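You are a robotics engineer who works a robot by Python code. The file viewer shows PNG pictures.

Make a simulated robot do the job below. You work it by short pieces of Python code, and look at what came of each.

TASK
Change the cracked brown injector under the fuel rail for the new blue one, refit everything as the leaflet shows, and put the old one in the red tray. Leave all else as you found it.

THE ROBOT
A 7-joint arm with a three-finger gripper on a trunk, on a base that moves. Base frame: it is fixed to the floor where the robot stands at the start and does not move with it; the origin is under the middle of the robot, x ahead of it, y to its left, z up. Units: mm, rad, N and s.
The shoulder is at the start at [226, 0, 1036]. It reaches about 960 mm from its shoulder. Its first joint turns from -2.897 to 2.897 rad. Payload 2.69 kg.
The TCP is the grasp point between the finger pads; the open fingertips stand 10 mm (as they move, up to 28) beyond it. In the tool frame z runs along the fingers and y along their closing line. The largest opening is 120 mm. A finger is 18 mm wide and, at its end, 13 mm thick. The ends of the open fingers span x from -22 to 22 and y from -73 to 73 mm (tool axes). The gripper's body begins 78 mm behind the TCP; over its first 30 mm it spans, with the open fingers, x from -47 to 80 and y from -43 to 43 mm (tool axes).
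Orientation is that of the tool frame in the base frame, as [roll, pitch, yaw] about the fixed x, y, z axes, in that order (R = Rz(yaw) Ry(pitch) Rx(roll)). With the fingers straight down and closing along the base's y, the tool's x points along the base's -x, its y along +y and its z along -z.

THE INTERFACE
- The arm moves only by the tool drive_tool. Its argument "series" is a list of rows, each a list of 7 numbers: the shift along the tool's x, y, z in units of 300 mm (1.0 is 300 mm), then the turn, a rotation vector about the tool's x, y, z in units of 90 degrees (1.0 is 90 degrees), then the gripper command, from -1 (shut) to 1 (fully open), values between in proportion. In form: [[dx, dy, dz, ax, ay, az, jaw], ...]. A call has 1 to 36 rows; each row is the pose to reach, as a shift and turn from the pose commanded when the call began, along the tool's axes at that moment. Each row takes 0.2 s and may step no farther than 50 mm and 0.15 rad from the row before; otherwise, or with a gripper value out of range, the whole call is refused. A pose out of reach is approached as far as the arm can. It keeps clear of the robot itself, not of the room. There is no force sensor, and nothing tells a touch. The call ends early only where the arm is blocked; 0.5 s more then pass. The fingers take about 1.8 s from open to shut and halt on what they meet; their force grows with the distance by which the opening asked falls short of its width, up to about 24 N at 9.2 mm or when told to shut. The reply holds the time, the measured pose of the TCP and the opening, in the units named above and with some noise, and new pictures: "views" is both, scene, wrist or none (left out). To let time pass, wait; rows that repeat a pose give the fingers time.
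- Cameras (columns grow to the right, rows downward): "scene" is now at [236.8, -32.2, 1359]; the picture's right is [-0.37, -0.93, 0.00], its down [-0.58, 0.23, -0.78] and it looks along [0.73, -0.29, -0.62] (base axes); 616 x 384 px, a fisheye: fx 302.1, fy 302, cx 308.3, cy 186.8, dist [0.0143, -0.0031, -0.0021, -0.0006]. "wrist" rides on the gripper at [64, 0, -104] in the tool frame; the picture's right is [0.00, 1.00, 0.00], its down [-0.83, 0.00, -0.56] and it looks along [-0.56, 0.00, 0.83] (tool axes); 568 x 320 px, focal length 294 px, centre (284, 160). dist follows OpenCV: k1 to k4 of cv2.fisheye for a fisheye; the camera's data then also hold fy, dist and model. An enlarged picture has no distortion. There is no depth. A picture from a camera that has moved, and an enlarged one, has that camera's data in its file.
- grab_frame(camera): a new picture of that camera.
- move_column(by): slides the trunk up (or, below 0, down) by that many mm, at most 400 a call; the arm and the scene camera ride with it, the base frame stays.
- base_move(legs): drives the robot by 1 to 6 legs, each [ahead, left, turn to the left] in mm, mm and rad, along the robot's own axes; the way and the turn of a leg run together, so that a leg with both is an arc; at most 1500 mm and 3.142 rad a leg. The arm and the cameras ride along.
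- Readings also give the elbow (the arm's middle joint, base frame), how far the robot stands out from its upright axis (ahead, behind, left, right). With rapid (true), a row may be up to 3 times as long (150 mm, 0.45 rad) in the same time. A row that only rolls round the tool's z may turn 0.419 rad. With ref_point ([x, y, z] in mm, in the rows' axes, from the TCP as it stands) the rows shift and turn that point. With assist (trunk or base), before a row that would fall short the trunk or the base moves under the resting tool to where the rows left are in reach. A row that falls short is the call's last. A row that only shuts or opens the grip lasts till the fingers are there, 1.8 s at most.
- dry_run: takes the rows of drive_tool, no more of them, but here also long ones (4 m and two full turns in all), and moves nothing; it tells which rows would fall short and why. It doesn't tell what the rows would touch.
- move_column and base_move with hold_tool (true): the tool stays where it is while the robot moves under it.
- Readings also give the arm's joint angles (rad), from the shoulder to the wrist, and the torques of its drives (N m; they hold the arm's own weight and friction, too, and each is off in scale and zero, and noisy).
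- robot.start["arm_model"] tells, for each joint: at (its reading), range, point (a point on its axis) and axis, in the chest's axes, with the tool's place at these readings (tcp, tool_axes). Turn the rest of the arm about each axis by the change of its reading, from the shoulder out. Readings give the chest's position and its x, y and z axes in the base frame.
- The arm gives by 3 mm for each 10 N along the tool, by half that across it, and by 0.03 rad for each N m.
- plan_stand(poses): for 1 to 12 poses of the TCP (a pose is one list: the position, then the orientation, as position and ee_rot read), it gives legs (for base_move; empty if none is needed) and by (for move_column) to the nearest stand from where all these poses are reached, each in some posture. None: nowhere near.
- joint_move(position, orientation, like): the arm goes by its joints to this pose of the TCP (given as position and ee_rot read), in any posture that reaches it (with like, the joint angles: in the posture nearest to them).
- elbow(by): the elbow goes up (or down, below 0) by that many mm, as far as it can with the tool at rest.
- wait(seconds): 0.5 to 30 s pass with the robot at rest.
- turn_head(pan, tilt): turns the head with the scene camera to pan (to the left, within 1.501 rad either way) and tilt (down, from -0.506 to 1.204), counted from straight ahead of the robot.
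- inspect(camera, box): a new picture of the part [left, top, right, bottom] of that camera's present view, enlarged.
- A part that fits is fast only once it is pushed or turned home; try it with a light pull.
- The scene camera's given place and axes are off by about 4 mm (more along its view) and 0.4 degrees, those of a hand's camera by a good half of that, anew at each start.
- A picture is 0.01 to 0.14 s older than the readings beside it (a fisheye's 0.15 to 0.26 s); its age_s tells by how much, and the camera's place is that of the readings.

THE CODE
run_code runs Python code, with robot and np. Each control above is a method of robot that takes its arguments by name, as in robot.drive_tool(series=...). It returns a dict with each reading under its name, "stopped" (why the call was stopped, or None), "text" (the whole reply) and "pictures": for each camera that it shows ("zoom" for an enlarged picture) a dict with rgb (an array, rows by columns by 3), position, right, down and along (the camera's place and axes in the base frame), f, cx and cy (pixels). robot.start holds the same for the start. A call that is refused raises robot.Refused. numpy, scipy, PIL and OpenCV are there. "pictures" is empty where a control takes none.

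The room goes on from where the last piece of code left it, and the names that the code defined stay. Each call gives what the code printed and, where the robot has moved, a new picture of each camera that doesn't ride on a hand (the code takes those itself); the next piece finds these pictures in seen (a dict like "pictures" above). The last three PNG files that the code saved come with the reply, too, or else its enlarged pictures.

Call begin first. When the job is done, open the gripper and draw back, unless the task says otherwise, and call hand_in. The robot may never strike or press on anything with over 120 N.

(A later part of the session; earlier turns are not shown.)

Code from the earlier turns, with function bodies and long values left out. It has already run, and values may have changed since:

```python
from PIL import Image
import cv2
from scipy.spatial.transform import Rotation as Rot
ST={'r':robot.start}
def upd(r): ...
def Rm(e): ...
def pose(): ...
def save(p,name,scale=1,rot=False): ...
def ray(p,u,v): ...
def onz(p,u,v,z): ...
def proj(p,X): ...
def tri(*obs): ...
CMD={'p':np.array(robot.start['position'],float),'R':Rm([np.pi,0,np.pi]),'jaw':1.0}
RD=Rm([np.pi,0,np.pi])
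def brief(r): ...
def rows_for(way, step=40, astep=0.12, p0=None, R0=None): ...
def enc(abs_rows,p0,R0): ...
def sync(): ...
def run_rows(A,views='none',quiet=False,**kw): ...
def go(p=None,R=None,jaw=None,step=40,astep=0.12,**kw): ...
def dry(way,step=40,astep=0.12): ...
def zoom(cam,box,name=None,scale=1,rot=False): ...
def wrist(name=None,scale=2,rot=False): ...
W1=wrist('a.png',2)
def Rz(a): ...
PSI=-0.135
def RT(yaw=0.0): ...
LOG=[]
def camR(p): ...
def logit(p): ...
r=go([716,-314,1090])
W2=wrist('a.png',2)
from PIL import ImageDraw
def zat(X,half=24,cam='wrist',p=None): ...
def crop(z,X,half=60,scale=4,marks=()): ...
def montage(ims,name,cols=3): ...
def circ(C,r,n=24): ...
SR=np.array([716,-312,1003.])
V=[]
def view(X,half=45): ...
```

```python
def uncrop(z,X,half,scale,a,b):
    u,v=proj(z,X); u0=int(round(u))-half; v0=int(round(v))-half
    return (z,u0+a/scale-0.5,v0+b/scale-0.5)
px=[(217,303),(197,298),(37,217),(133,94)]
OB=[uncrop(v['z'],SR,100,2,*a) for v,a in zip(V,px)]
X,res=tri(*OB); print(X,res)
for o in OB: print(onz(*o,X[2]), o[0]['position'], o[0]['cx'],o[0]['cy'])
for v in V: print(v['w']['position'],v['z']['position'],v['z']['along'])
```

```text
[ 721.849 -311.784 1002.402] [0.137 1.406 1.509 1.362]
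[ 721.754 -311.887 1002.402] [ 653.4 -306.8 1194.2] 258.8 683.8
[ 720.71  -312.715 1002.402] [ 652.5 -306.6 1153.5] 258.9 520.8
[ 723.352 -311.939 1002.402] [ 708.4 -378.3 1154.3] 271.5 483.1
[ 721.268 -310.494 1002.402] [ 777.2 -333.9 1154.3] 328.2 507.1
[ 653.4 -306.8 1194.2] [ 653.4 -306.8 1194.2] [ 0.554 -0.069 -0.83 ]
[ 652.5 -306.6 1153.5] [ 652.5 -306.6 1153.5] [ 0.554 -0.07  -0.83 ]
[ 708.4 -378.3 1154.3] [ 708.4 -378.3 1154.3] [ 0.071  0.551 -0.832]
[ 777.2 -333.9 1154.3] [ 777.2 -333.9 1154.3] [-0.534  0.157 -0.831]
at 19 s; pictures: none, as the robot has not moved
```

```python
def J(w): return float(np.clip(w/60-1,-1,1))
def grip(w,n=1,quiet=False):
    A=[(CMD['p'],CMD['R'],J(w))]*n
    return run_rows(A,quiet=quiet)
go([716,-314,1090])
go([660,-480,1050],RT(0))
FG={}
ims=[];ims2=[]
for w in [120,40,24,13,0]:
    grip(w); upd(robot.wait(seconds=0.5)); 
    p=wrist(); logit(p)
    zs=zat(CMD['p']+[0,0,10],40,'scene')
    zw=zoom('wrist',[184,50,384,260])
    FG[w]=dict(w=p,zs=zs,zw=zw,r=ST['r'],log=LOG[-1])
    print(ST['r']['grip_width'])
    ims.append(Image.fromarray(zs['rgb']));ims2.append(Image.fromarray(zw['rgb']))
montage(ims,'a.png',3);montage(ims2[1:],'b.png',2)
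```

```text
t 19.4 pos [716.7, -313.5, 1090.4] rot [-3.142, -0.001, -0.29] w 120.0 stop None
   q [-0.058, 2.103, 1.543, 1.107, 1.096, 1.822, -0.827] tq [-0.21, 21.95, -6.04, -5.45, 0.21, -0.4, -0.13] elb [536.3, -20.3, 1219.1] chest [126.7, 0.7, 1036.6]
t 25.1 pos [662.1, -480.8, 1050.6] rot [3.135, 0.001, 3.01] w 120.0 stop None
   q [0.431, 1.927, 1.47, 0.756, 1.391, 1.899, 2.04] tq [-0.72, 26.03, -4.98, -2.32, 0.28, -0.12, -0.04] elb [517.2, -171.9, 1165.2] chest [126.4, 0.4, 1036.7]
t 25.3 pos [660.7, -479.5, 1051.4] rot [3.139, 0.002, 3.008] w 120.0 stop None
   q [0.431, 1.927, 1.47, 0.759, 1.391, 1.897, 2.039] tq [-0.17, 26.21, -5.39, -1.77, 0.08, -0.21, -0.11] elb [516.7, -171.8, 1162.2] chest [126.5, 0.7, 1036.7]
cam in cmd [  63.77    -2.304 -104.   ] in read [  64.024   -2.312 -102.635] along [-0.557  0.008  0.831] right [ 0.01   1.    -0.003]
120.0
t 27.2 pos [660.5, -479.7, 1051.5] rot [3.139, 0.002, 3.008] w 40.5 stop None
   q [0.431, 1.927, 1.47, 0.759, 1.391, 1.897, 2.037] tq [-0.13, 26.14, -5.32, -2.07, 0.13, -0.1, -0.08] elb [516.7, -171.8, 1162.2] chest [126.5, 0.7, 1036.7]
cam in cmd [  63.77    -2.304 -104.   ] in read [  64.024   -2.312 -102.635] along [-0.557  0.008  0.831] right [ 0.01   1.    -0.003]
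40.5
t 28.3 pos [660.5, -479.7, 1051.5] rot [3.139, 0.002, 3.008] w 24.3 stop None
   q [0.431, 1.927, 1.47, 0.759, 1.391, 1.897, 2.037] tq [-0.09, 26.24, -5.18, -2.46, 0.09, -0.11, -0.06] elb [516.7, -171.8, 1162.2] chest [126.5, 0.7, 1036.7]
cam in cmd [  63.77    -2.304 -104.   ] in read [  64.024   -2.312 -102.635] along [-0.557  0.008  0.831] right [ 0.01   1.    -0.003]
24.3
t 29.4 pos [660.5, -479.7, 1051.5] rot [3.139, 0.002, 3.008] w 13.4 stop None
   q [0.431, 1.927, 1.47, 0.759, 1.391, 1.897, 2.037] tq [-0.1, 26.38, -5.07, -2.14, 0.17, -0.14, -0.02] elb [516.7, -171.8, 1162.2] chest [126.5, 0.7, 1036.7]
cam in cmd [  63.77    -2.304 -104.   ] in read [  64.024   -2.312 -102.635] along [-0.557  0.008  0.831] right [ 0.01   1.    -0.003]
13.4
t 30.6 pos [660.5, -479.7, 1051.5] rot [3.139, 0.002, 3.008] w 0.1 stop None
   q [0.431, 1.927, 1.47, 0.759, 1.391, 1.897, 2.037] tq [-0.24, 26.04, -5.08, -1.88, 0.21, -0.14, -0.02] elb [516.7, -171.8, 1162.2] chest [126.5, 0.7, 1036.7]
cam in cmd [  63.77    -2.304 -104.   ] in read [  64.024   -2.312 -102.635] along [-0.557  0.008  0.831] right [ 0.01   1.    -0.003]
0.1
at 31 s; pictures: scene, a.png, b.png
```

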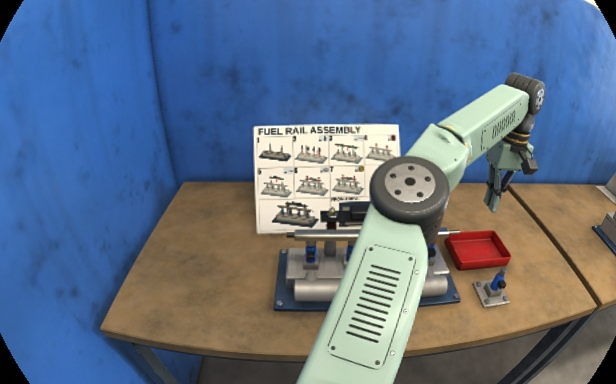

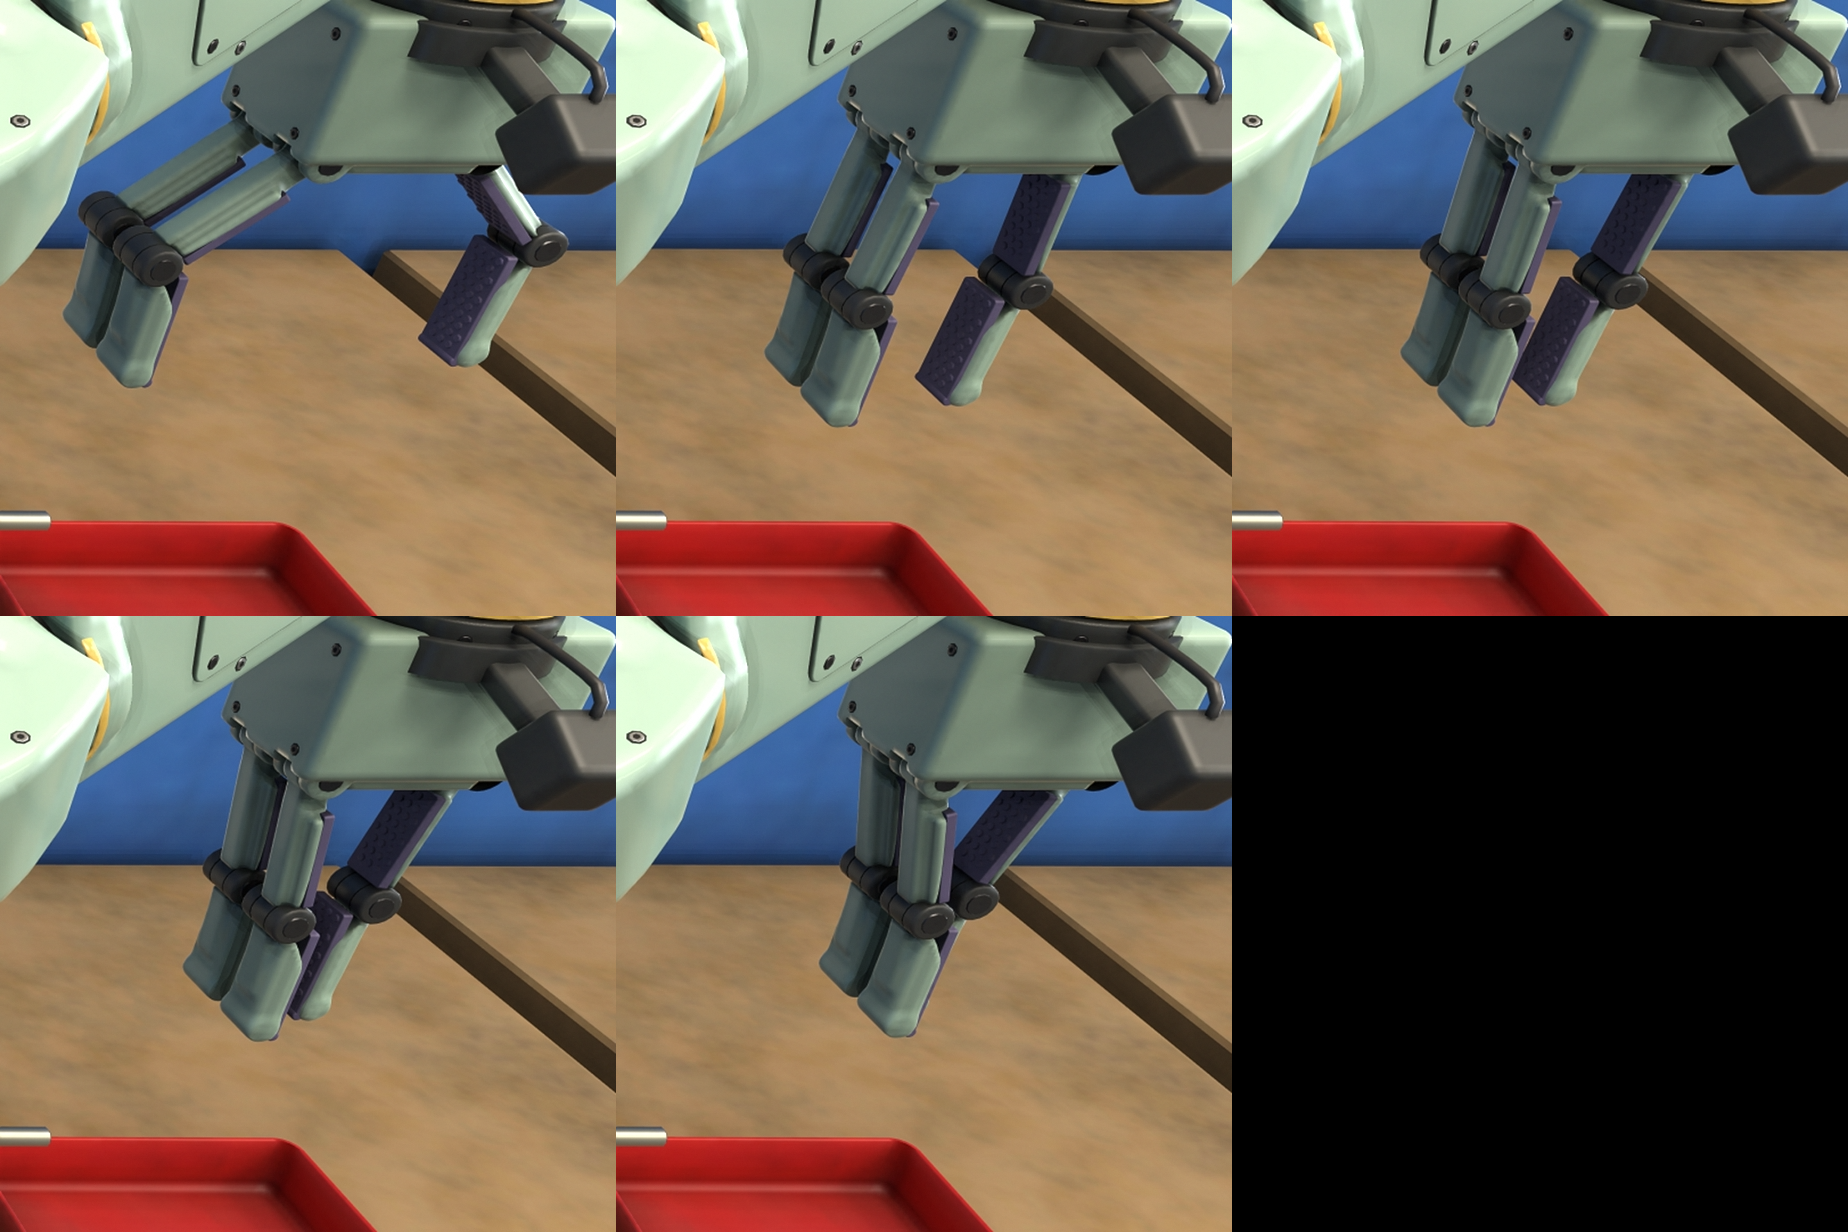

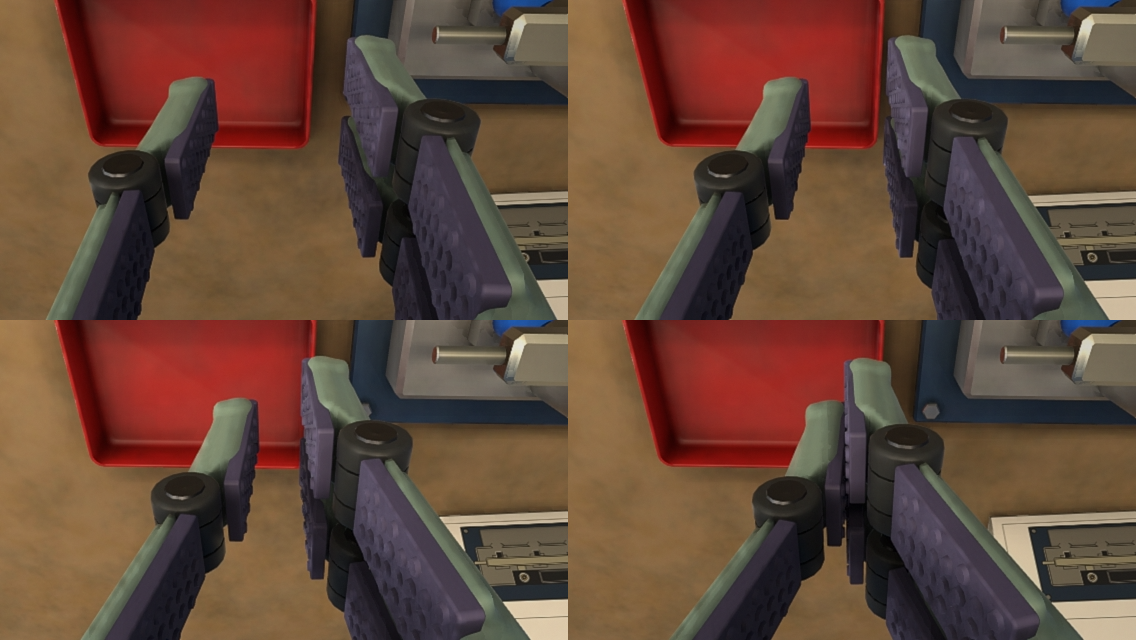

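```python
from scipy import ndimage as ndi, optimize as opt
def projN(p,X):
    X=np.atleast_2d(X)-p['position']
    c=np.c_[X@p['right'],X@p['down'],X@p['along']]
    return np.c_[p['cx']+p['f']*c[:,0]/c[:,2],p['cy']+p.get('fy',p['f'])*c[:,1]/c[:,2]]
def AX(): return Rz(PSI)[:,0],Rz(PSI)[:,1]
def rect(z,C,half=12,ppm=20,halfb=None):
    a,b=AX(); hb=halfb or half
    n=int(2*half*ppm); m=int(2*hb*ppm)
    ii,jj=np.mgrid[0:n,0:m]
    X=np.array(C)+(half-(ii.ravel()+.5)/ppm)[:,None]*a+(hb-(jj.ravel()+.5)/ppm)[:,None]*b
    uv=projN(z,X).astype(np.float32)
    return cv2.remap(z['rgb'],uv[:,0].reshape(n,m),uv[:,1].reshape(n,m),cv2.INTER_CUBIC)
def top(z,C,half=12,ppm=20,circles=(),grid=2,halfb=None,gain=1.0,label=''):
    hb=halfb or half
    arr=rect(z,C,half,ppm,hb)
    if gain!=1: arr=(255*(arr/255.)**(1/gain)).astype(np.uint8)
    im=Image.fromarray(arr); d=ImageDraw.Draw(im); a,b=AX()
    cx,cy=hb*ppm,half*ppm
    for k in np.arange(-int(hb//grid)*grid,hb+.1,grid):
        d.line([cx-k*ppm,0,cx-k*ppm,8],fill=(255,255,0)); d.text((cx-k*ppm+2,8),'%g'%k,fill=(255,255,0))
    for k in np.arange(-int(half//grid)*grid,half+.1,grid):
        d.line([0,cy-k*ppm,8,cy-k*ppm],fill=(255,255,0)); d.text((9,cy-k*ppm-5),'%g'%k,fill=(255,255,0))
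    d.line([cx-6,cy,cx+6,cy],fill=(255,0,0));d.line([cx,cy-6,cx,cy+6],fill=(255,0,0))
    for c,r in circles:
        c=np.array(c)-C; u=cx-(c@b)*ppm; v=cy-(c@a)*ppm
        for t in np.linspace(0,2*np.pi,36,endpoint=False):
            x=u+r*ppm*np.cos(t); y=v+r*ppm*np.sin(t); d.ellipse([x-1,y-1,x+1,y+1],fill=(0,255,0))
    if label: d.text((40,2*half*ppm-14),label,fill=(255,255,255))
    return im
def fitcirc(z,C,rr,search=3,ppm=20,arc=None,cap=None):
    # edge fit of a level circle at height C[2]; rr=(rmin,rmax)
    half=search+rr[1]+1
    g=rect(z,C,half,ppm).astype(np.float32); g=ndi.gaussian_filter(g,(1.5,1.5,0))
    gy,gx=np.gradient(g,axis=(0,1)); n=g.shape[0]
    t=np.linspace(0,2*np.pi,72,endpoint=False) if arc is None else np.radians(np.linspace(arc[0],arc[1],72))
    ca,cb=np.cos(t),np.sin(t)   # angle from +a toward +b
    def sc(P):
        P=np.atleast_2d(P)
        i=(half-(P[:,0:1]+P[:,2:3]*ca))*ppm-.5; j=(half-(P[:,1:2]+P[:,2:3]*cb))*ppm-.5
        i=np.clip(i,0,n-1).astype(np.float32);j=np.clip(j,0,n-1).astype(np.float32)
        out=[]
        for s in range(0,len(P),30000):
            Gy=cv2.remap(gy,j[s:s+30000],i[s:s+30000],cv2.INTER_LINEAR);Gx=cv2.remap(gx,j[s:s+30000],i[s:s+30000],cv2.INTER_LINEAR)
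            rad=np.linalg.norm(Gy*ca[None,:,None]+Gx*cb[None,:,None],axis=2); tan=np.linalg.norm(-Gy*cb[None,:,None]+Gx*ca[None,:,None],axis=2)
            out.append(np.sqrt(np.maximum(rad-tan,0)+0.05).mean(1))
        return np.concatenate(out)
    s=np.arange(-search,search+.01,0.1); R=np.arange(rr[0],rr[1]+.01,0.1)
    P=np.array(np.meshgrid(s,s,R)).reshape(3,-1).T
    b0=P[np.argmax(sc(P))]
    d=np.arange(-.1,.101,.025); P=b0+np.array(np.meshgrid(d,d,d if rr[1]>rr[0] else [0])).reshape(3,-1).T
    S=sc(P); b0=P[np.argmax(S)]; a,b=AX()
    return np.array(C)+b0[0]*a+b0[1]*b,b0[2],S.max()
SR=np.array([721.5,-311.7,1002.4])
ims=[]
for v in V:
    c,r,s=fitcirc(v['z'],SR,(2.6,3.2)); v['SR']=c; print(c,r,s); ims.append(top(v['z'],SR,14,15,[(c,r)]))
montage(ims,'a.png',4)
```

```text
[ 721.83  -311.871 1002.4  ] 2.9750000000000005 3.950594348691799
[ 720.878 -312.751 1002.4  ] 2.9500000000000006 3.4785523609940845
[ 723.414 -311.91  1002.4  ] 2.9500000000000006 3.4343402354097496
[ 721.258 -310.507 1002.4  ] 2.9750000000000005 3.0097747209460297
at 31 s; pictures: a.png
```

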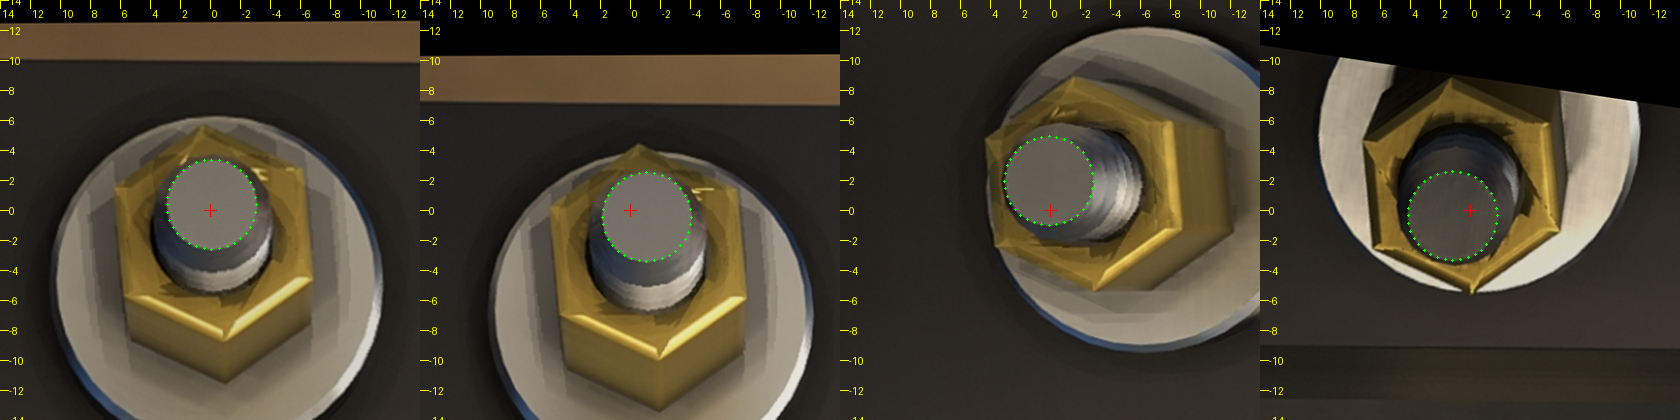

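```python
grip(120,quiet=True)
SL=np.array([745,-135.5,1002.4])
go([680,-400,1090],RT(0),quiet=True)
CV=[]
def inview(w,X,m=25):
    u,v=proj(w,X); return m<u<568-m and m<v<290
def calview():
    upd(robot.wait(seconds=0.5)); w=wrist(); logit(w); d=dict(w=w,log=LOG[-1],obs={})
    for nm,X in (('SR',SR),('SL',SL)):
        if inview(w,X):
            z=zat(X,45,p=w); c,r,s=fitcirc(z,X,(2.8,3.2),search=4); d['obs'][nm]=(z,c,r,s); print('  ',nm,c,round(r,3),round(s,2))
    CV.append(d)
for p,yaw in [([690,-230,1120],0),([690,-310,1060],0),([660,-310,1060],0),([730,-300,1060],0.7),([730,-290,1080],1.57),([740,-230,1120],2.2),([730,-225,1130],3.1),([745,-135,1060],3.1),([745,-135,1060],1.57),([745,-135,1060],0),([745,-135,1060],-0.7),([710,-135,1100],0)]:
    r=go(p,RT(yaw),quiet=True)
    if r['stopped']: break
    calview()
brief(ST['r'])
ims=[top(o[0],o[1],6,15,[(o[1],o[2])],label=f'{i} {k}') for i,d in enumerate(CV) for k,o in d['obs'].items()]
montage(ims,'a.png',8)
```

```text
cam in cmd [  63.355   -1.642 -103.6  ] in read [  63.324   -0.664 -102.665] along [-0.558  0.004  0.83 ] right [ 0.005  1.    -0.002]
   SR [ 722.028 -312.831 1002.4  ] 2.975 3.26
   SL [ 748.25  -134.604 1002.4  ] 2.975 2.85
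cam in cmd [  62.121   -1.071 -103.3  ] in read [  63.547   -0.384 -104.266] along [-0.557  0.005  0.83 ] right [ 0.006  1.    -0.002]
   SR [ 722.552 -312.499 1002.4  ] 2.975 2.98
cam in cmd [  62.796   -0.557 -103.7  ] in read [  63.298   -0.024 -103.438] along [-0.557  0.009  0.83 ] right [ 0.009  1.    -0.005]
   SR [ 721.526 -311.88  1002.4  ] 2.925 2.49
cam in cmd [  62.228   -2.347 -104.1  ] in read [  63.064   -1.63  -103.04 ] along [-0.557  0.004  0.83 ] right [ 0.003  1.    -0.002]
   SR [ 723.941 -311.931 1002.4  ] 2.975 4.1
   SL [ 743.462 -131.406 1002.4  ] 2.8 0.73
cam in cmd [  65.606    0.018 -104.6  ] in read [  65.056    2.463 -104.922] along [-0.557  0.005  0.83 ] right [ 0.007  1.    -0.002]
   SR [ 722.185 -312.045 1002.4  ] 2.975 4.76
   SL [ 747.94  -133.175 1002.4  ] 2.95 1.96
cam in cmd [  63.231   -0.349 -104.1  ] in read [  63.212   -1.048 -103.311] along [-0.553  0.003  0.833] right [0.007 1.    0.002]
   SL [ 748.673 -131.861 1002.4  ] 2.975 3.28
cam in cmd [  64.399   -0.014 -103.7  ] in read [  63.892   -0.576 -101.208] along [-0.553  0.004  0.833] right [0.007 1.    0.   ]
   SR [ 722.71  -309.291 1002.4  ] 2.975 6.68
   SL [ 748.252 -131.804 1002.4  ] 2.95 3.33
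cam in cmd [  62.641    1.519 -103.5  ] in read [  63.443    0.516 -104.083] along [-0.553  0.005  0.833] right [ 0.008  1.    -0.001]
   SL [ 748.116 -132.618 1002.4  ] 2.975 4.2
cam in cmd [  64.634   -0.454 -104.6  ] in read [  63.922   -0.189 -103.6  ] along [-0.555  0.001  0.832] right [0.006 1.    0.003]
   SL [ 748.986 -136.243 1002.4  ] 2.925 1.85
cam in cmd [  62.585   -0.629 -105.3  ] in read [  63.644   -0.22  -105.8  ] along [-0.554  0.005  0.832] right [0.01  1.    0.001]
   SL [ 749.028 -134.079 1002.4  ] 2.975 3.24
cam in cmd [  62.9     -0.786 -103.3  ] in read [  64.033   -1.822 -104.13 ] along [-0.556  0.     0.831] right [0.006 1.    0.004]
   SR [ 721.083 -311.795 1002.4  ] 2.95 4.04
   SL [ 746.419 -134.709 1002.4  ] 2.95 4.11
cam in cmd [  63.265   -0.822 -104.5  ] in read [  64.736   -1.043 -103.871] along [-0.556  0.002  0.831] right [0.006 1.    0.002]
   SR [ 721.777 -312.444 1002.4  ] 2.975 3.69
   SL [ 747.679 -134.35  1002.4  ] 3.025 2.59
t 60.4 pos [711.3, -134.8, 1100.5] rot [3.141, -0.002, 3.008] w 119.7 stop None
   q [-0.536, 1.988, 1.218, 1.443, 1.171, 1.944, 2.215] tq [-0.19, 18.45, -6.88, -4.54, 0.2, -0.06, -0.01] elb [522.1, 138.3, 1193.2] chest [126.7, 0.3, 1035.4]
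at 60 s; pictures: scene, a.png
```

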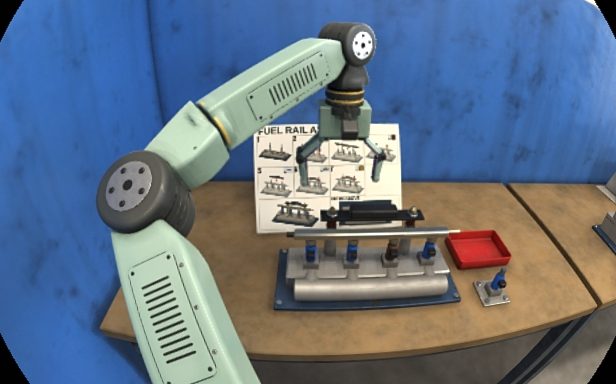

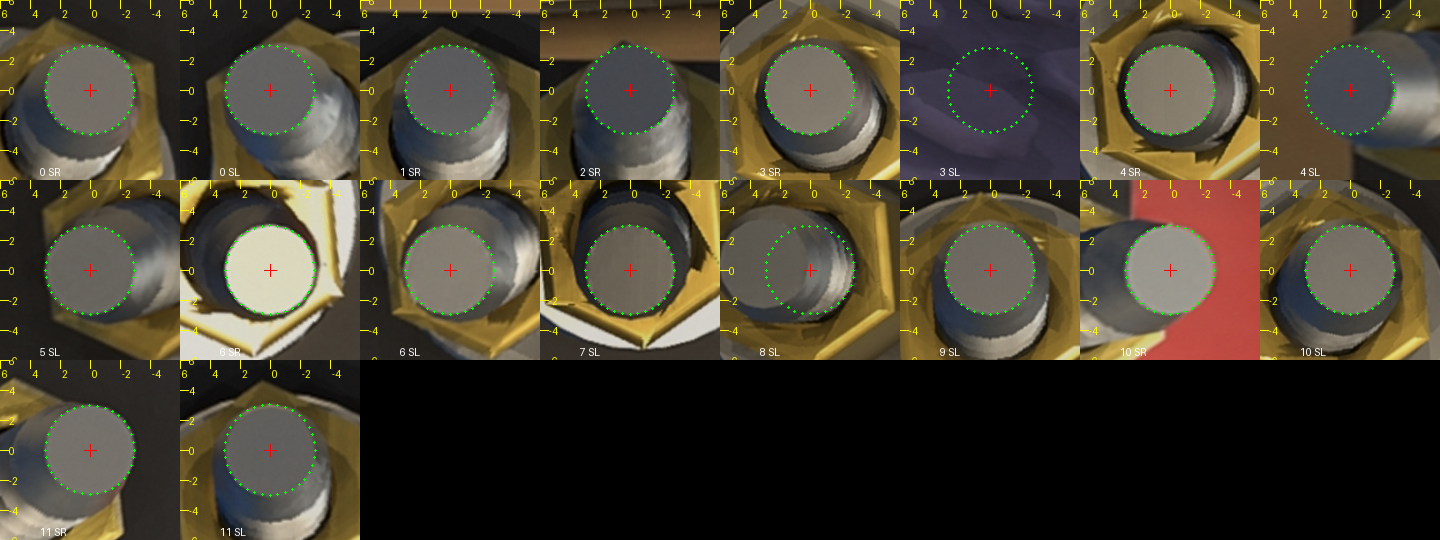

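```python
del CV[3]['obs']['SL']
z=CV[8]['obs']['SL'][0]; c,r,s=fitcirc(z,np.array([749.3,-133.3,1002.4]),(2.9,3.0),search=1.2); print(c,r,s); CV[8]['obs']['SL']=(z,c,r,s)
OBS=[]
for v in V: OBS.append(('SR',v['z'],projN(v['z'],v['SR'])[0],v['log']))
for d in CV:
    for k,o in d['obs'].items(): OBS.append((k,o[0],projN(o[0],o[1])[0],d['log']))
an=np.arctan2(0.556,0.831)
RC=np.c_[[0,1,0],[-np.cos(an),0,-np.sin(an)],[-np.sin(an),0,np.cos(an)]]  # camera axes in tool
TC=np.array([64,0,-104.])
def campose(lg,mode):
    if mode=='cam': return lg['cam'],lg['camR']
    if mode=='cmd': return lg['cp']+lg['cR']@TC, lg['cR']@RC
    if mode=='read': return lg['P']+lg['R']@TC, lg['R']@RC
def resid(x,mode):
    out=[]
    P={'SR':x[5:8],'SL':x[8:11]}
    for k,z,uv,lg in OBS:
        o,Rc=campose(lg,mode)
        o=o+Rc@RC.T@np.r_[x[3:5],0]; Rc=Rc@Rot.from_rotvec(x[:3]/1000).as_matrix()
        c=Rc.T@(P[k]-o); d=np.array([(uv[0]-z['cx'])/z['f'],(uv[1]-z['cy'])/z['f']])
        out+=list((c[:2]/c[2]-d)*c[2])
    return np.r_[out,x[:3]/4*0.4,x[3:5]/2*0.4]
for mode in ['cam','cmd','read']:
    s=opt.least_squares(resid,np.r_[np.zeros(5),SR,748,-133,1002.4],args=(mode,))
    print(mode,s.x,'rms',np.sqrt(np.mean(s.fun[:-5]**2)),np.linalg.norm(s.x[8:11]-s.x[5:8]))
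    print(s.fun[:-5].reshape(-1,2).T)
```

```text
[ 749.812 -133.243 1002.4  ] 2.95 2.8765543175189077
cam [  -1.965    0.742    2.68     0.451    0.909  721.843 -311.327 1002.343  747.991 -133.393 1003.099] rms 0.5230832713556562 179.8460729232179
[[-0.651  0.425  0.546 -0.506  0.272  0.22  -0.005 -0.447  0.46  -0.795 -0.963  0.031  0.682  0.098 -0.362  0.643 -0.571  0.185  0.92   0.008 -0.154]
 [-0.057  0.766  0.426 -0.655 -0.249 -0.41  -0.751  0.102 -1.342  0.749  0.133 -0.463  0.275  0.375  0.345 -0.005 -0.711  0.293  0.428  0.315  0.427]]
cmd [   1.732   -0.599   -2.155   -0.109    1.838  720.975 -310.519 1001.371  747.812 -132.139 1001.241] rms 0.3332529988080553 180.3876708860062
[[-0.728  0.109  0.207  0.224  0.306 -0.185 -0.189  0.824 -0.652  0.432  0.293 -0.069 -0.077 -0.122  0.133 -0.1    0.022 -0.485  0.064  0.103 -0.036]
 [ 0.41  -0.101  0.09  -0.038 -0.28  -0.02  -0.314  0.154  0.171  0.15   0.06  -0.2   -0.252 -0.503  0.623 -0.067 -0.162 -0.36  -0.467  0.531  0.579]]
read [  -1.7     -2.645   -2.389    0.4      2.079  722.021 -310.544 1002.373  748.402 -132.559 1002.414] rms 0.6541824509912394 179.93034260908848
[[ 0.308 -1.682  0.328  0.91   0.897 -0.441 -0.127  0.641 -0.542  1.259  1.386 -1.219 -0.72   0.688 -0.861  0.353  0.257 -0.433 -0.131 -0.175 -0.613]
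 [-0.557 -0.367  0.376 -1.089 -0.053  0.252 -0.035  0.944  0.268  0.61   0.112 -0.279 -0.553 -0.867  0.614  0.212 -0.028 -0.006 -0.058  0.273  0.214]]
at 60 s; pictures: none, as the robot has not moved
```

```python
def res2(y):
    x=np.r_[y[:5],y[5:8],y[5:8]+180*Rz(y[8])[:,1]]
    return resid(x,'cmd')
s=opt.least_squares(res2,np.r_[np.zeros(5),SR,-0.149]); print(s.x,np.sqrt(np.mean(s.fun[:-5]**2)))
y=s.x
TCc=TC+np.r_[y[3:5],0]; RCc=RC@Rot.from_rotvec(y[:3]/1000).as_matrix()
PSI=y[8]; SR=y[5:8].copy(); SL=SR+180*Rz(PSI)[:,1]; print(SR,SL,PSI)
def fix(p,cp=None,cR=None):
    cp=CMD['p'] if cp is None else cp; cR=CMD['R'] if cR is None else cR
    q=dict(p); q['rep']=(p['position'],camR(p)); Rc=cR@RCc
    q['position']=cp+cR@TCc; q['right'],q['down'],q['along']=Rc.T; q['cp']=cp.copy(); q['cR']=cR.copy(); return q
def wrist(name=None,scale=2,rot=False):
    p=fix(robot.grab_frame(camera='wrist')['pictures']['wrist'])
    if name: save(p,name,scale,rot)
    return p
def zoom(cam,box,name=None,scale=1,rot=False):
    z=robot.inspect(camera=cam,box=[int(b) for b in box])['pictures']['zoom']
    if cam=='wrist': z=fix(z)
    if name: save(z,name,scale,rot)
    return z
def zat(X,half=48,cam='wrist',p=None):
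    if p is None: p=wrist() if cam=='wrist' else robot.grab_frame(camera=cam)['pictures'][cam]
    u,v=proj(p,X); H,Wd=p['rgb'].shape[:2]
    hx=half; hy=half if cam=='scene' else half*320/568
    u=min(max(u,hx),Wd-hx); v=min(max(v,hy),H-hy)
    return zoom(cam,[round(u-hx),round(v-hy),round(u+hx),round(v+hy)])
def A2W(a,b,z): return np.r_[(SR+a*AX()[0]+b*AX()[1])[:2],z]
def W2A(X): d=np.array(X)-SR; return np.array([d@AX()[0],d@AX()[1],X[2]])
# side view of the stack: vertical plane through the stud axis
def side(z,C,n,hw=20,z0=940,z1=1010,ppm=12,gain=1.0):
    n=np.array(n,float); n[2]=0; n/=np.linalg.norm(n); t=np.array([n[1],-n[0],0])
    H=int((z1-z0)*ppm); Wd=int(2*hw*ppm); ii,jj=np.mgrid[0:H,0:Wd]
    X=np.r_[C[:2],0]+((jj.ravel()+.5)/ppm-hw)[:,None]*t+(z1-(ii.ravel()+.5)/ppm)[:,None]*np.array([0,0,1])
    uv=projN(z,X).astype(np.float32)
    arr=cv2.remap(z['rgb'],uv[:,0].reshape(H,Wd),uv[:,1].reshape(H,Wd),cv2.INTER_CUBIC)
    if gain!=1: arr=(255*(arr/255.)**(1/gain)).astype(np.uint8)
    im=Image.fromarray(arr); d=ImageDraw.Draw(im)
    for k in range(int(np.ceil(z0/2)*2),int(z1),2):
        d.line([0,(z1-k)*ppm,8,(z1-k)*ppm],fill=(255,255,0)); d.text((9,(z1-k)*ppm-5),str(k),fill=(255,255,0))
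        d.line([hw*ppm-2,(z1-k)*ppm,hw*ppm+2,(z1-k)*ppm],fill=(255,0,0))
    for k in range(-int(hw//4)*4,int(hw)+1,4):
        d.line([(hw+k)*ppm,0,(hw+k)*ppm,8],fill=(255,255,0)); d.text(((hw+k)*ppm+2,8),str(k),fill=(255,255,0))
    return im
grip(24,quiet=True); robot.wait(seconds=0.5)
zf=zoom('wrist',[236,64,332,118],'b.png',2)
zf2=zoom('wrist',[220,64,350,200])
save(zf2,'c.png',2)
ims=[]
for i in (1,2):
    z=CV[i]['obs']['SR'][0]; lg=CV[i]['log']; z=fix(z,lg['cp'],lg['cR']); ims.append(side(z,SR,AX()[0],20,960,1010))
montage(ims,'a.png')
```

```text
[   1.678   -0.839   -2.175   -0.245    1.901  721.    -310.354 1001.627   -0.149] 0.3484819737936009
[ 721.    -310.354 1001.627] [ 747.764 -132.355 1001.627] -0.14924509700402855
at 63 s; pictures: scene, b.png, c.png, a.png
```

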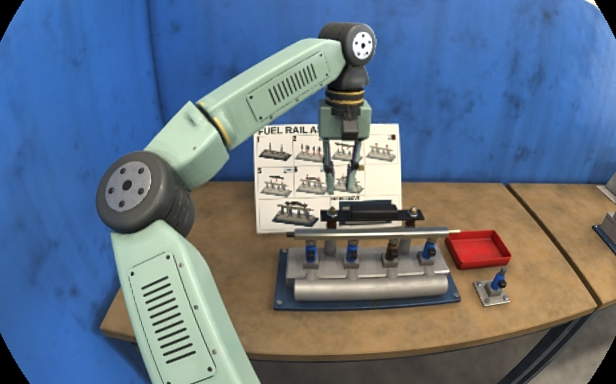

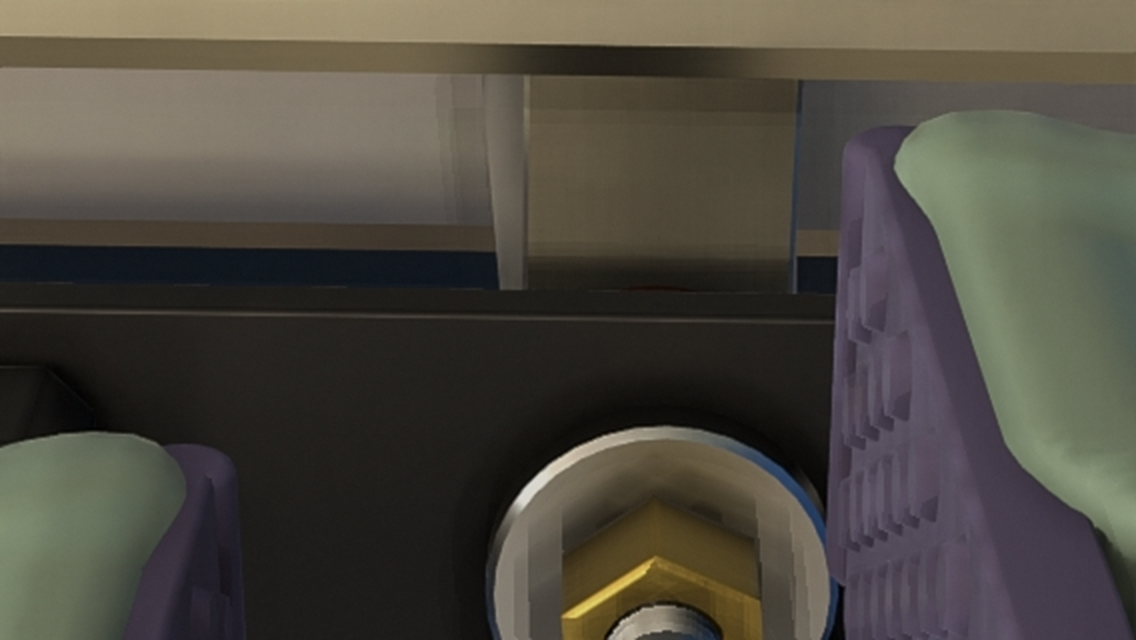

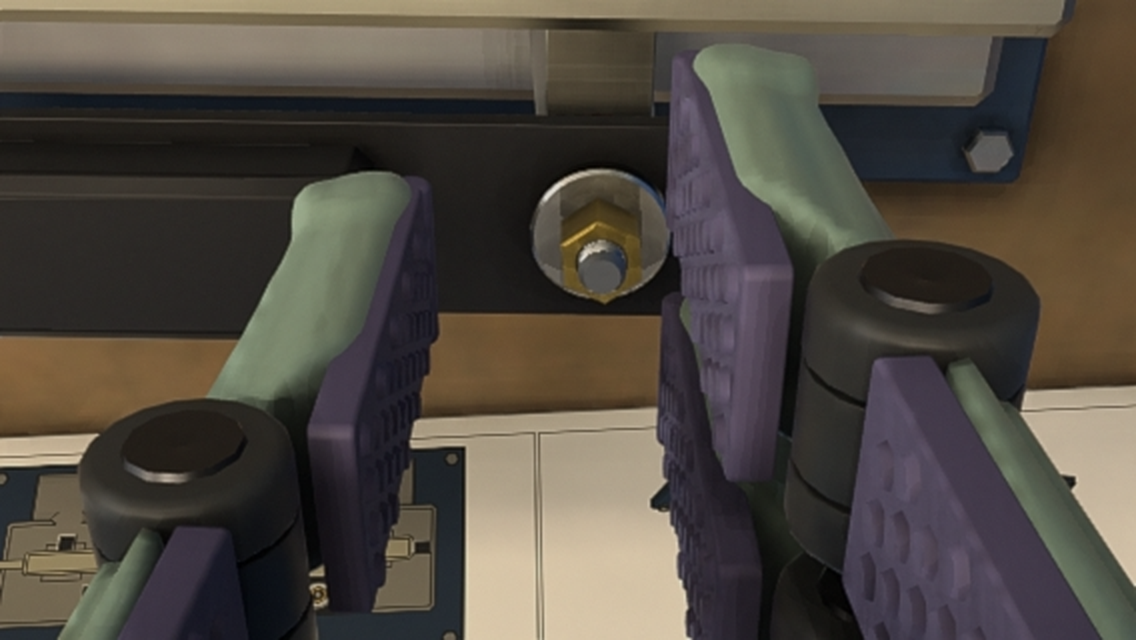

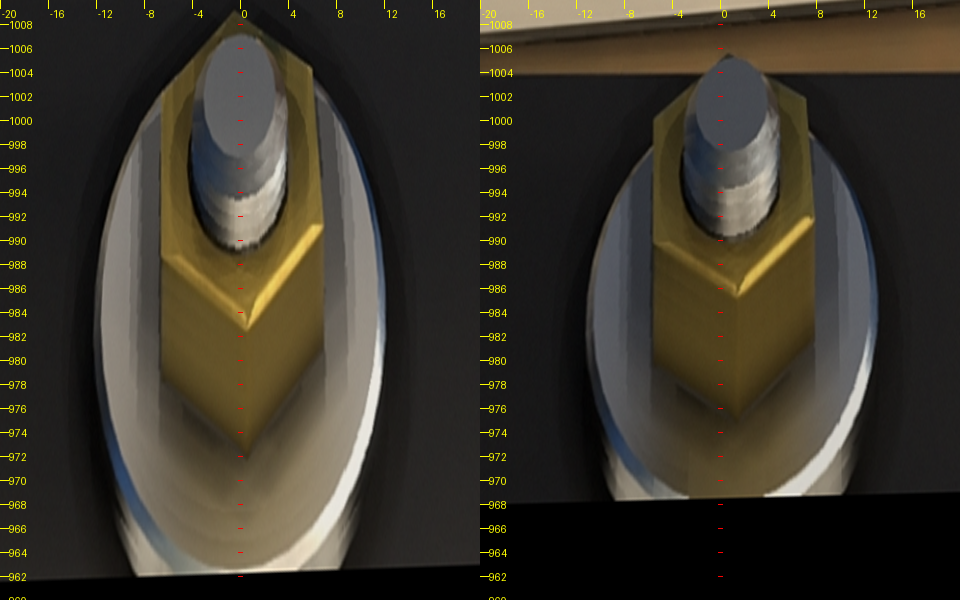

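```python
def intool(z,u,v,ax,val):
    o,d=ray(z,u,v); o=z['cR'].T@(o-z['cp']); d=z['cR'].T@d
    return o+d*(val-o[ax])/d[ax]
for nm,z,u,v in [('single',zf,236,447),('near',zf,845,128),('far',zf2,664,295)]:
    print(nm,intool(z,u/2,v/2,2,28),intool(z,u/2,v/2,2,26))
# oblique look from the left side and front
grip(120,quiet=True)
go(A2W(-110,90,1040),RT(0),quiet=True); robot.wait(seconds=.5)
Wf=wrist('a.png',2)
Zf1=zat(A2W(0,0,960),70); save(Zf1,'b.png',2)
Zf2=zat(A2W(-20,50,920),110); save(Zf2,'c.png',2)
```

```text
single [  9.079 -11.643  28.   ] [  9.907 -11.438  26.   ]
near [22.062 12.282 28.   ] [22.694 12.125 26.   ]
far [-4.141 12.477 28.   ] [-3.112 12.317 26.   ]
at 66 s; pictures: scene, a.png, b.png, c.png
```

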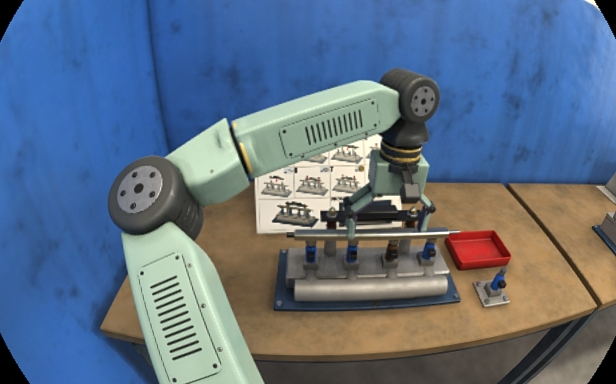

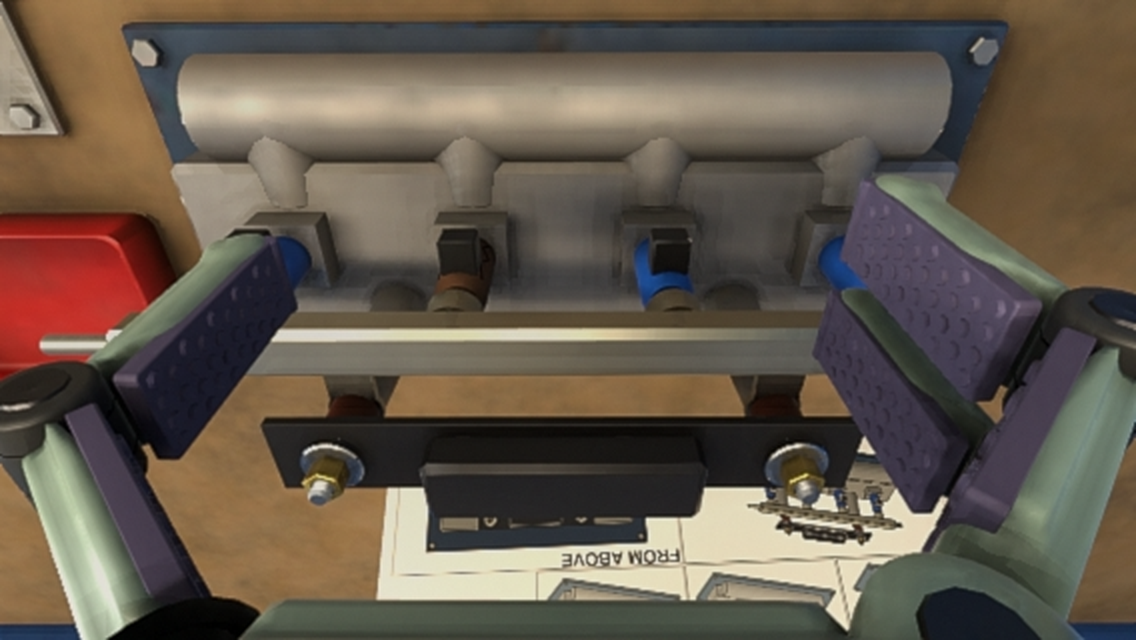

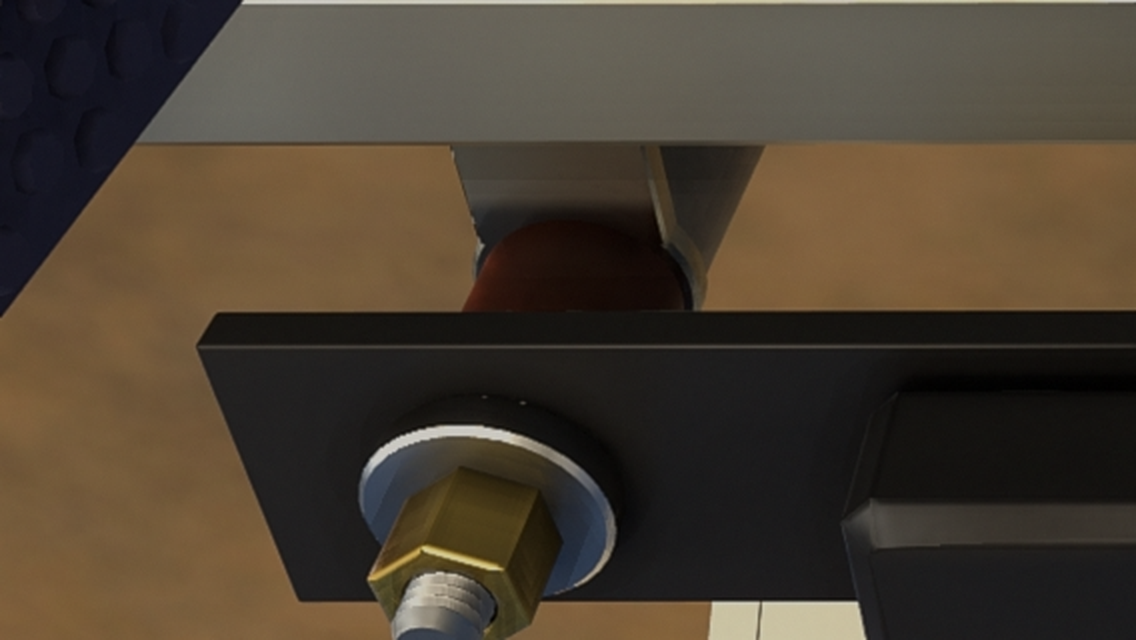

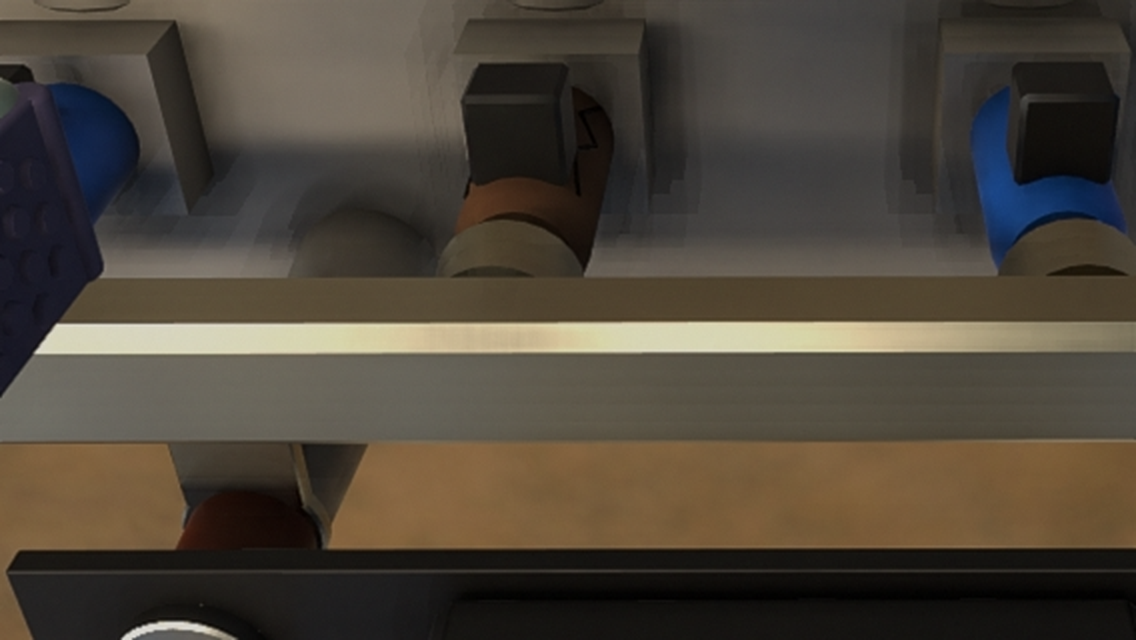

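```python
go(A2W(-110,0,1070),RT(0),quiet=True)
go(A2W(-20,-150,1070),RT(np.pi/2),quiet=True)
go(A2W(-20,-170,1000),RT(np.pi/2)); robot.wait(seconds=.5)
Wr=wrist('a.png',2)
Zr1=zat(A2W(-15,-10,965),90); save(Zr1,'b.png',2)
Zr2=zat(A2W(-40,-40,915),110); save(Zr2,'c.png',2)
```

```text
t 71.2 pos [677.7, -477.1, 998.8] rot [-3.142, 0.003, -1.721] w 119.9 stop None
   q [0.377, 1.951, 1.702, 0.84, 1.203, 1.731, 0.497] tq [0.21, 25.76, -5.76, -4.86, 0.1, -0.24, -0.12] elb [525.0, -158.0, 1166.5] chest [126.4, 0.1, 1035.6]
at 72 s; pictures: scene, a.png, b.png, c.png
```

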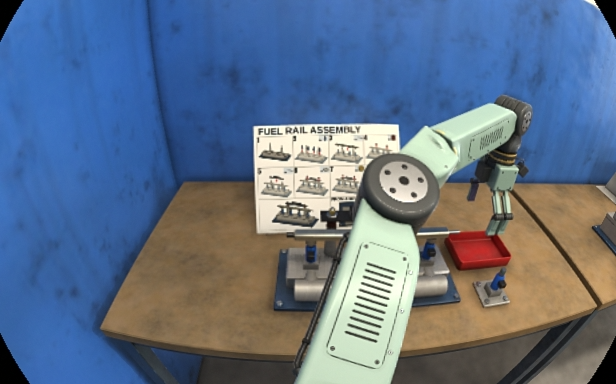

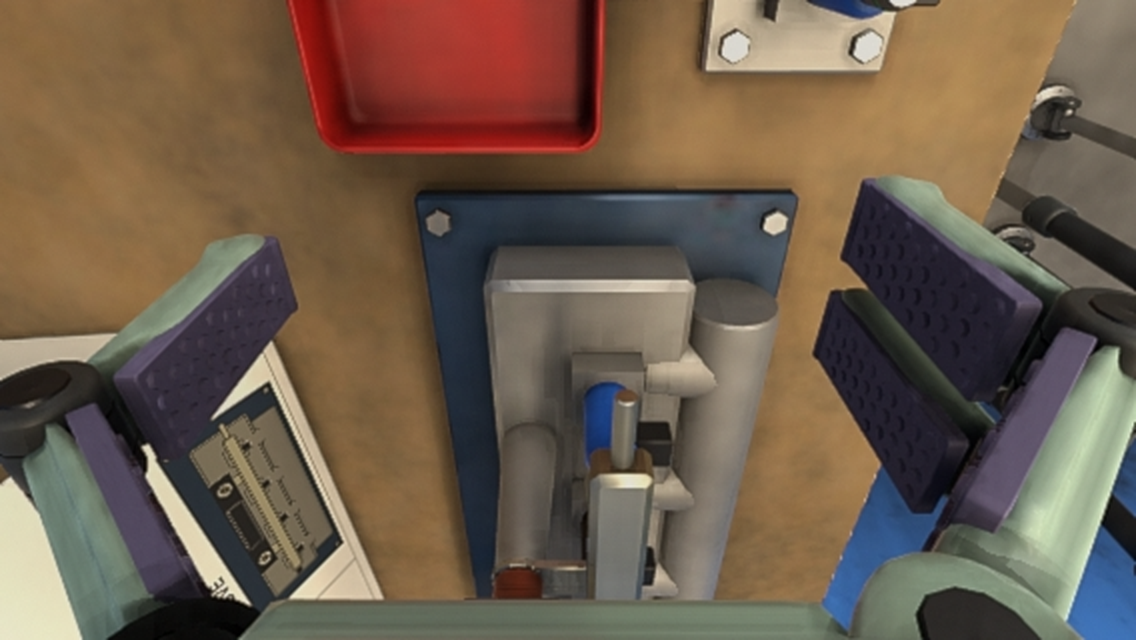

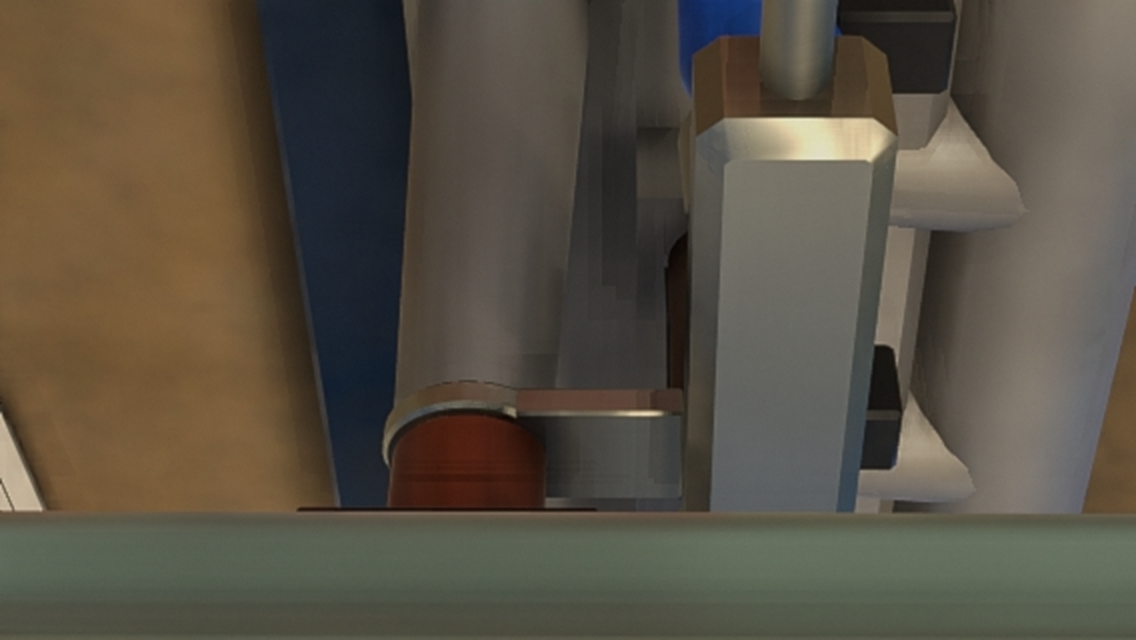

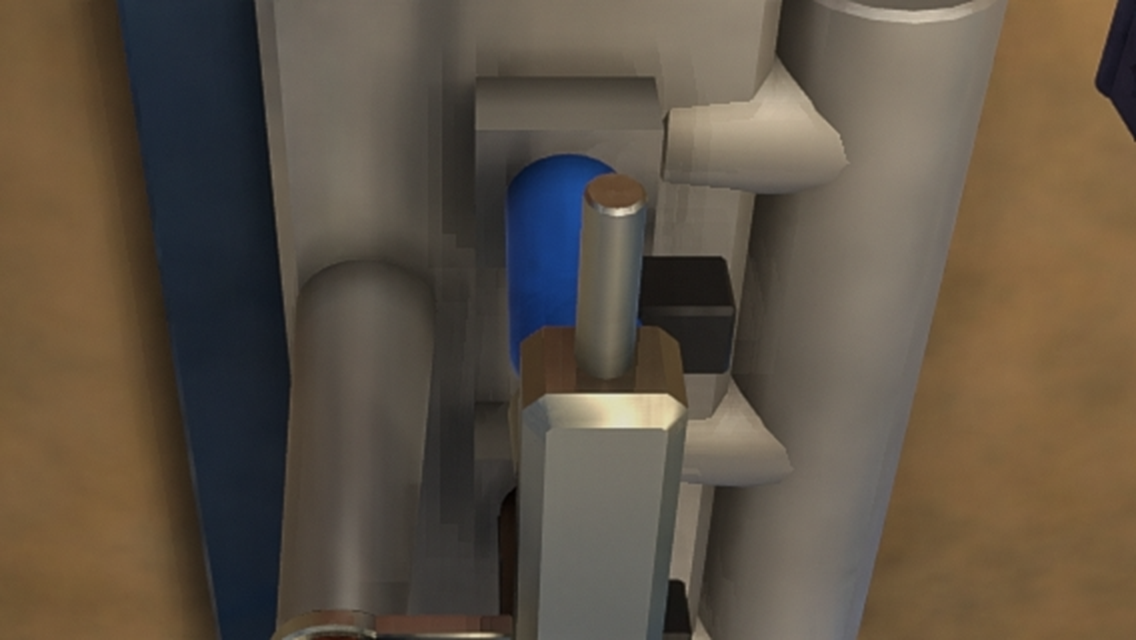

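```python
def T(nm,*o,k=2):
    X,res=tri(*[(p,u/k-.25,v/k-.25) for p,u,v in o]); print(nm,W2A(X),res); return X
W2f=fix(W2,LOG[0]['cp'],LOG[0]['cR'])
V2f=fix(V[2]['w'],V[2]['log']['cp'],V[2]['log']['cR'])
V3f=fix(V[3]['w'],V[3]['log']['cp'],V[3]['log']['cR'])
W1f=fix(W1,np.array([480,-500,1150.]),RD)
T('plate bolt',(Wf,146,52),(Wr,775,222),(W1f,696,194))
T('plate bolt far',(W2f,387,141),(Wr,438,222))
T('holder bolt',(Wf,23,117),(Wr,734,46))
T('plate corner',(Wf,123,27),(Wr,797,194))
T('pipe end',(Wf,42,345),(Wr,626,398),(W2f,266,14))
T('bracket corner',(Zf1,198,347),(W2f,508,98),(V2f,607,108))
T('bracket corner far',(Zf1,299,601),(W2f,511,195),(V2f,486,108),(V3f,624,92))
T('boss top corner',(Wf,243,224),(Zr2,662,129))
T('rail top corner',(Zr1,725,161),(V3f,787,203))
T('tray corner',(Wr,598,147),(W1f,612,287))
T('leaflet corner',(Wr,262,333),(W2f,510,289))
T('box corner',(Zf1,874,547),(W2f,706,138),(V2f,584,336))
montage([side(Zf1,SR,SR-Zf1['position'],20,945,1004,12,1.5),side(Zr1,SR,AX()[1],50,940,985,10,1.3)],'a.png',2)
```

```text
plate bolt [-123.76  -112.988  835.074] [0.289 0.277 0.478]
plate bolt far [  42.215 -112.983  835.081] [0.731 0.731]
holder bolt [ -91.717 -192.235  831.278] [0.008 0.008]
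plate corner [-133.842 -124.866  828.007] [0.268 0.268]
pipe end [ -40.736 -109.771  962.141] [0.053 0.689 0.676]
bracket corner [-17.318 -24.765 980.352] [0.855 1.418 0.951]
bracket corner far [ 17.929 -24.752 980.481] [0.799 0.984 0.275 0.468]
boss top corner [-57.53  -61.47  888.809] [0.265 0.265]
rail top corner [-30.205 -76.14  968.541] [2.609 2.609]
tray corner [ -35.738 -155.703  838.417] [4.339 4.339]
leaflet corner [150.128 -42.864 830.218] [1.951 1.951]
box corner [-11.522  41.651 999.71 ] [0.45  0.69  0.888]
at 72 s; pictures: a.png
```

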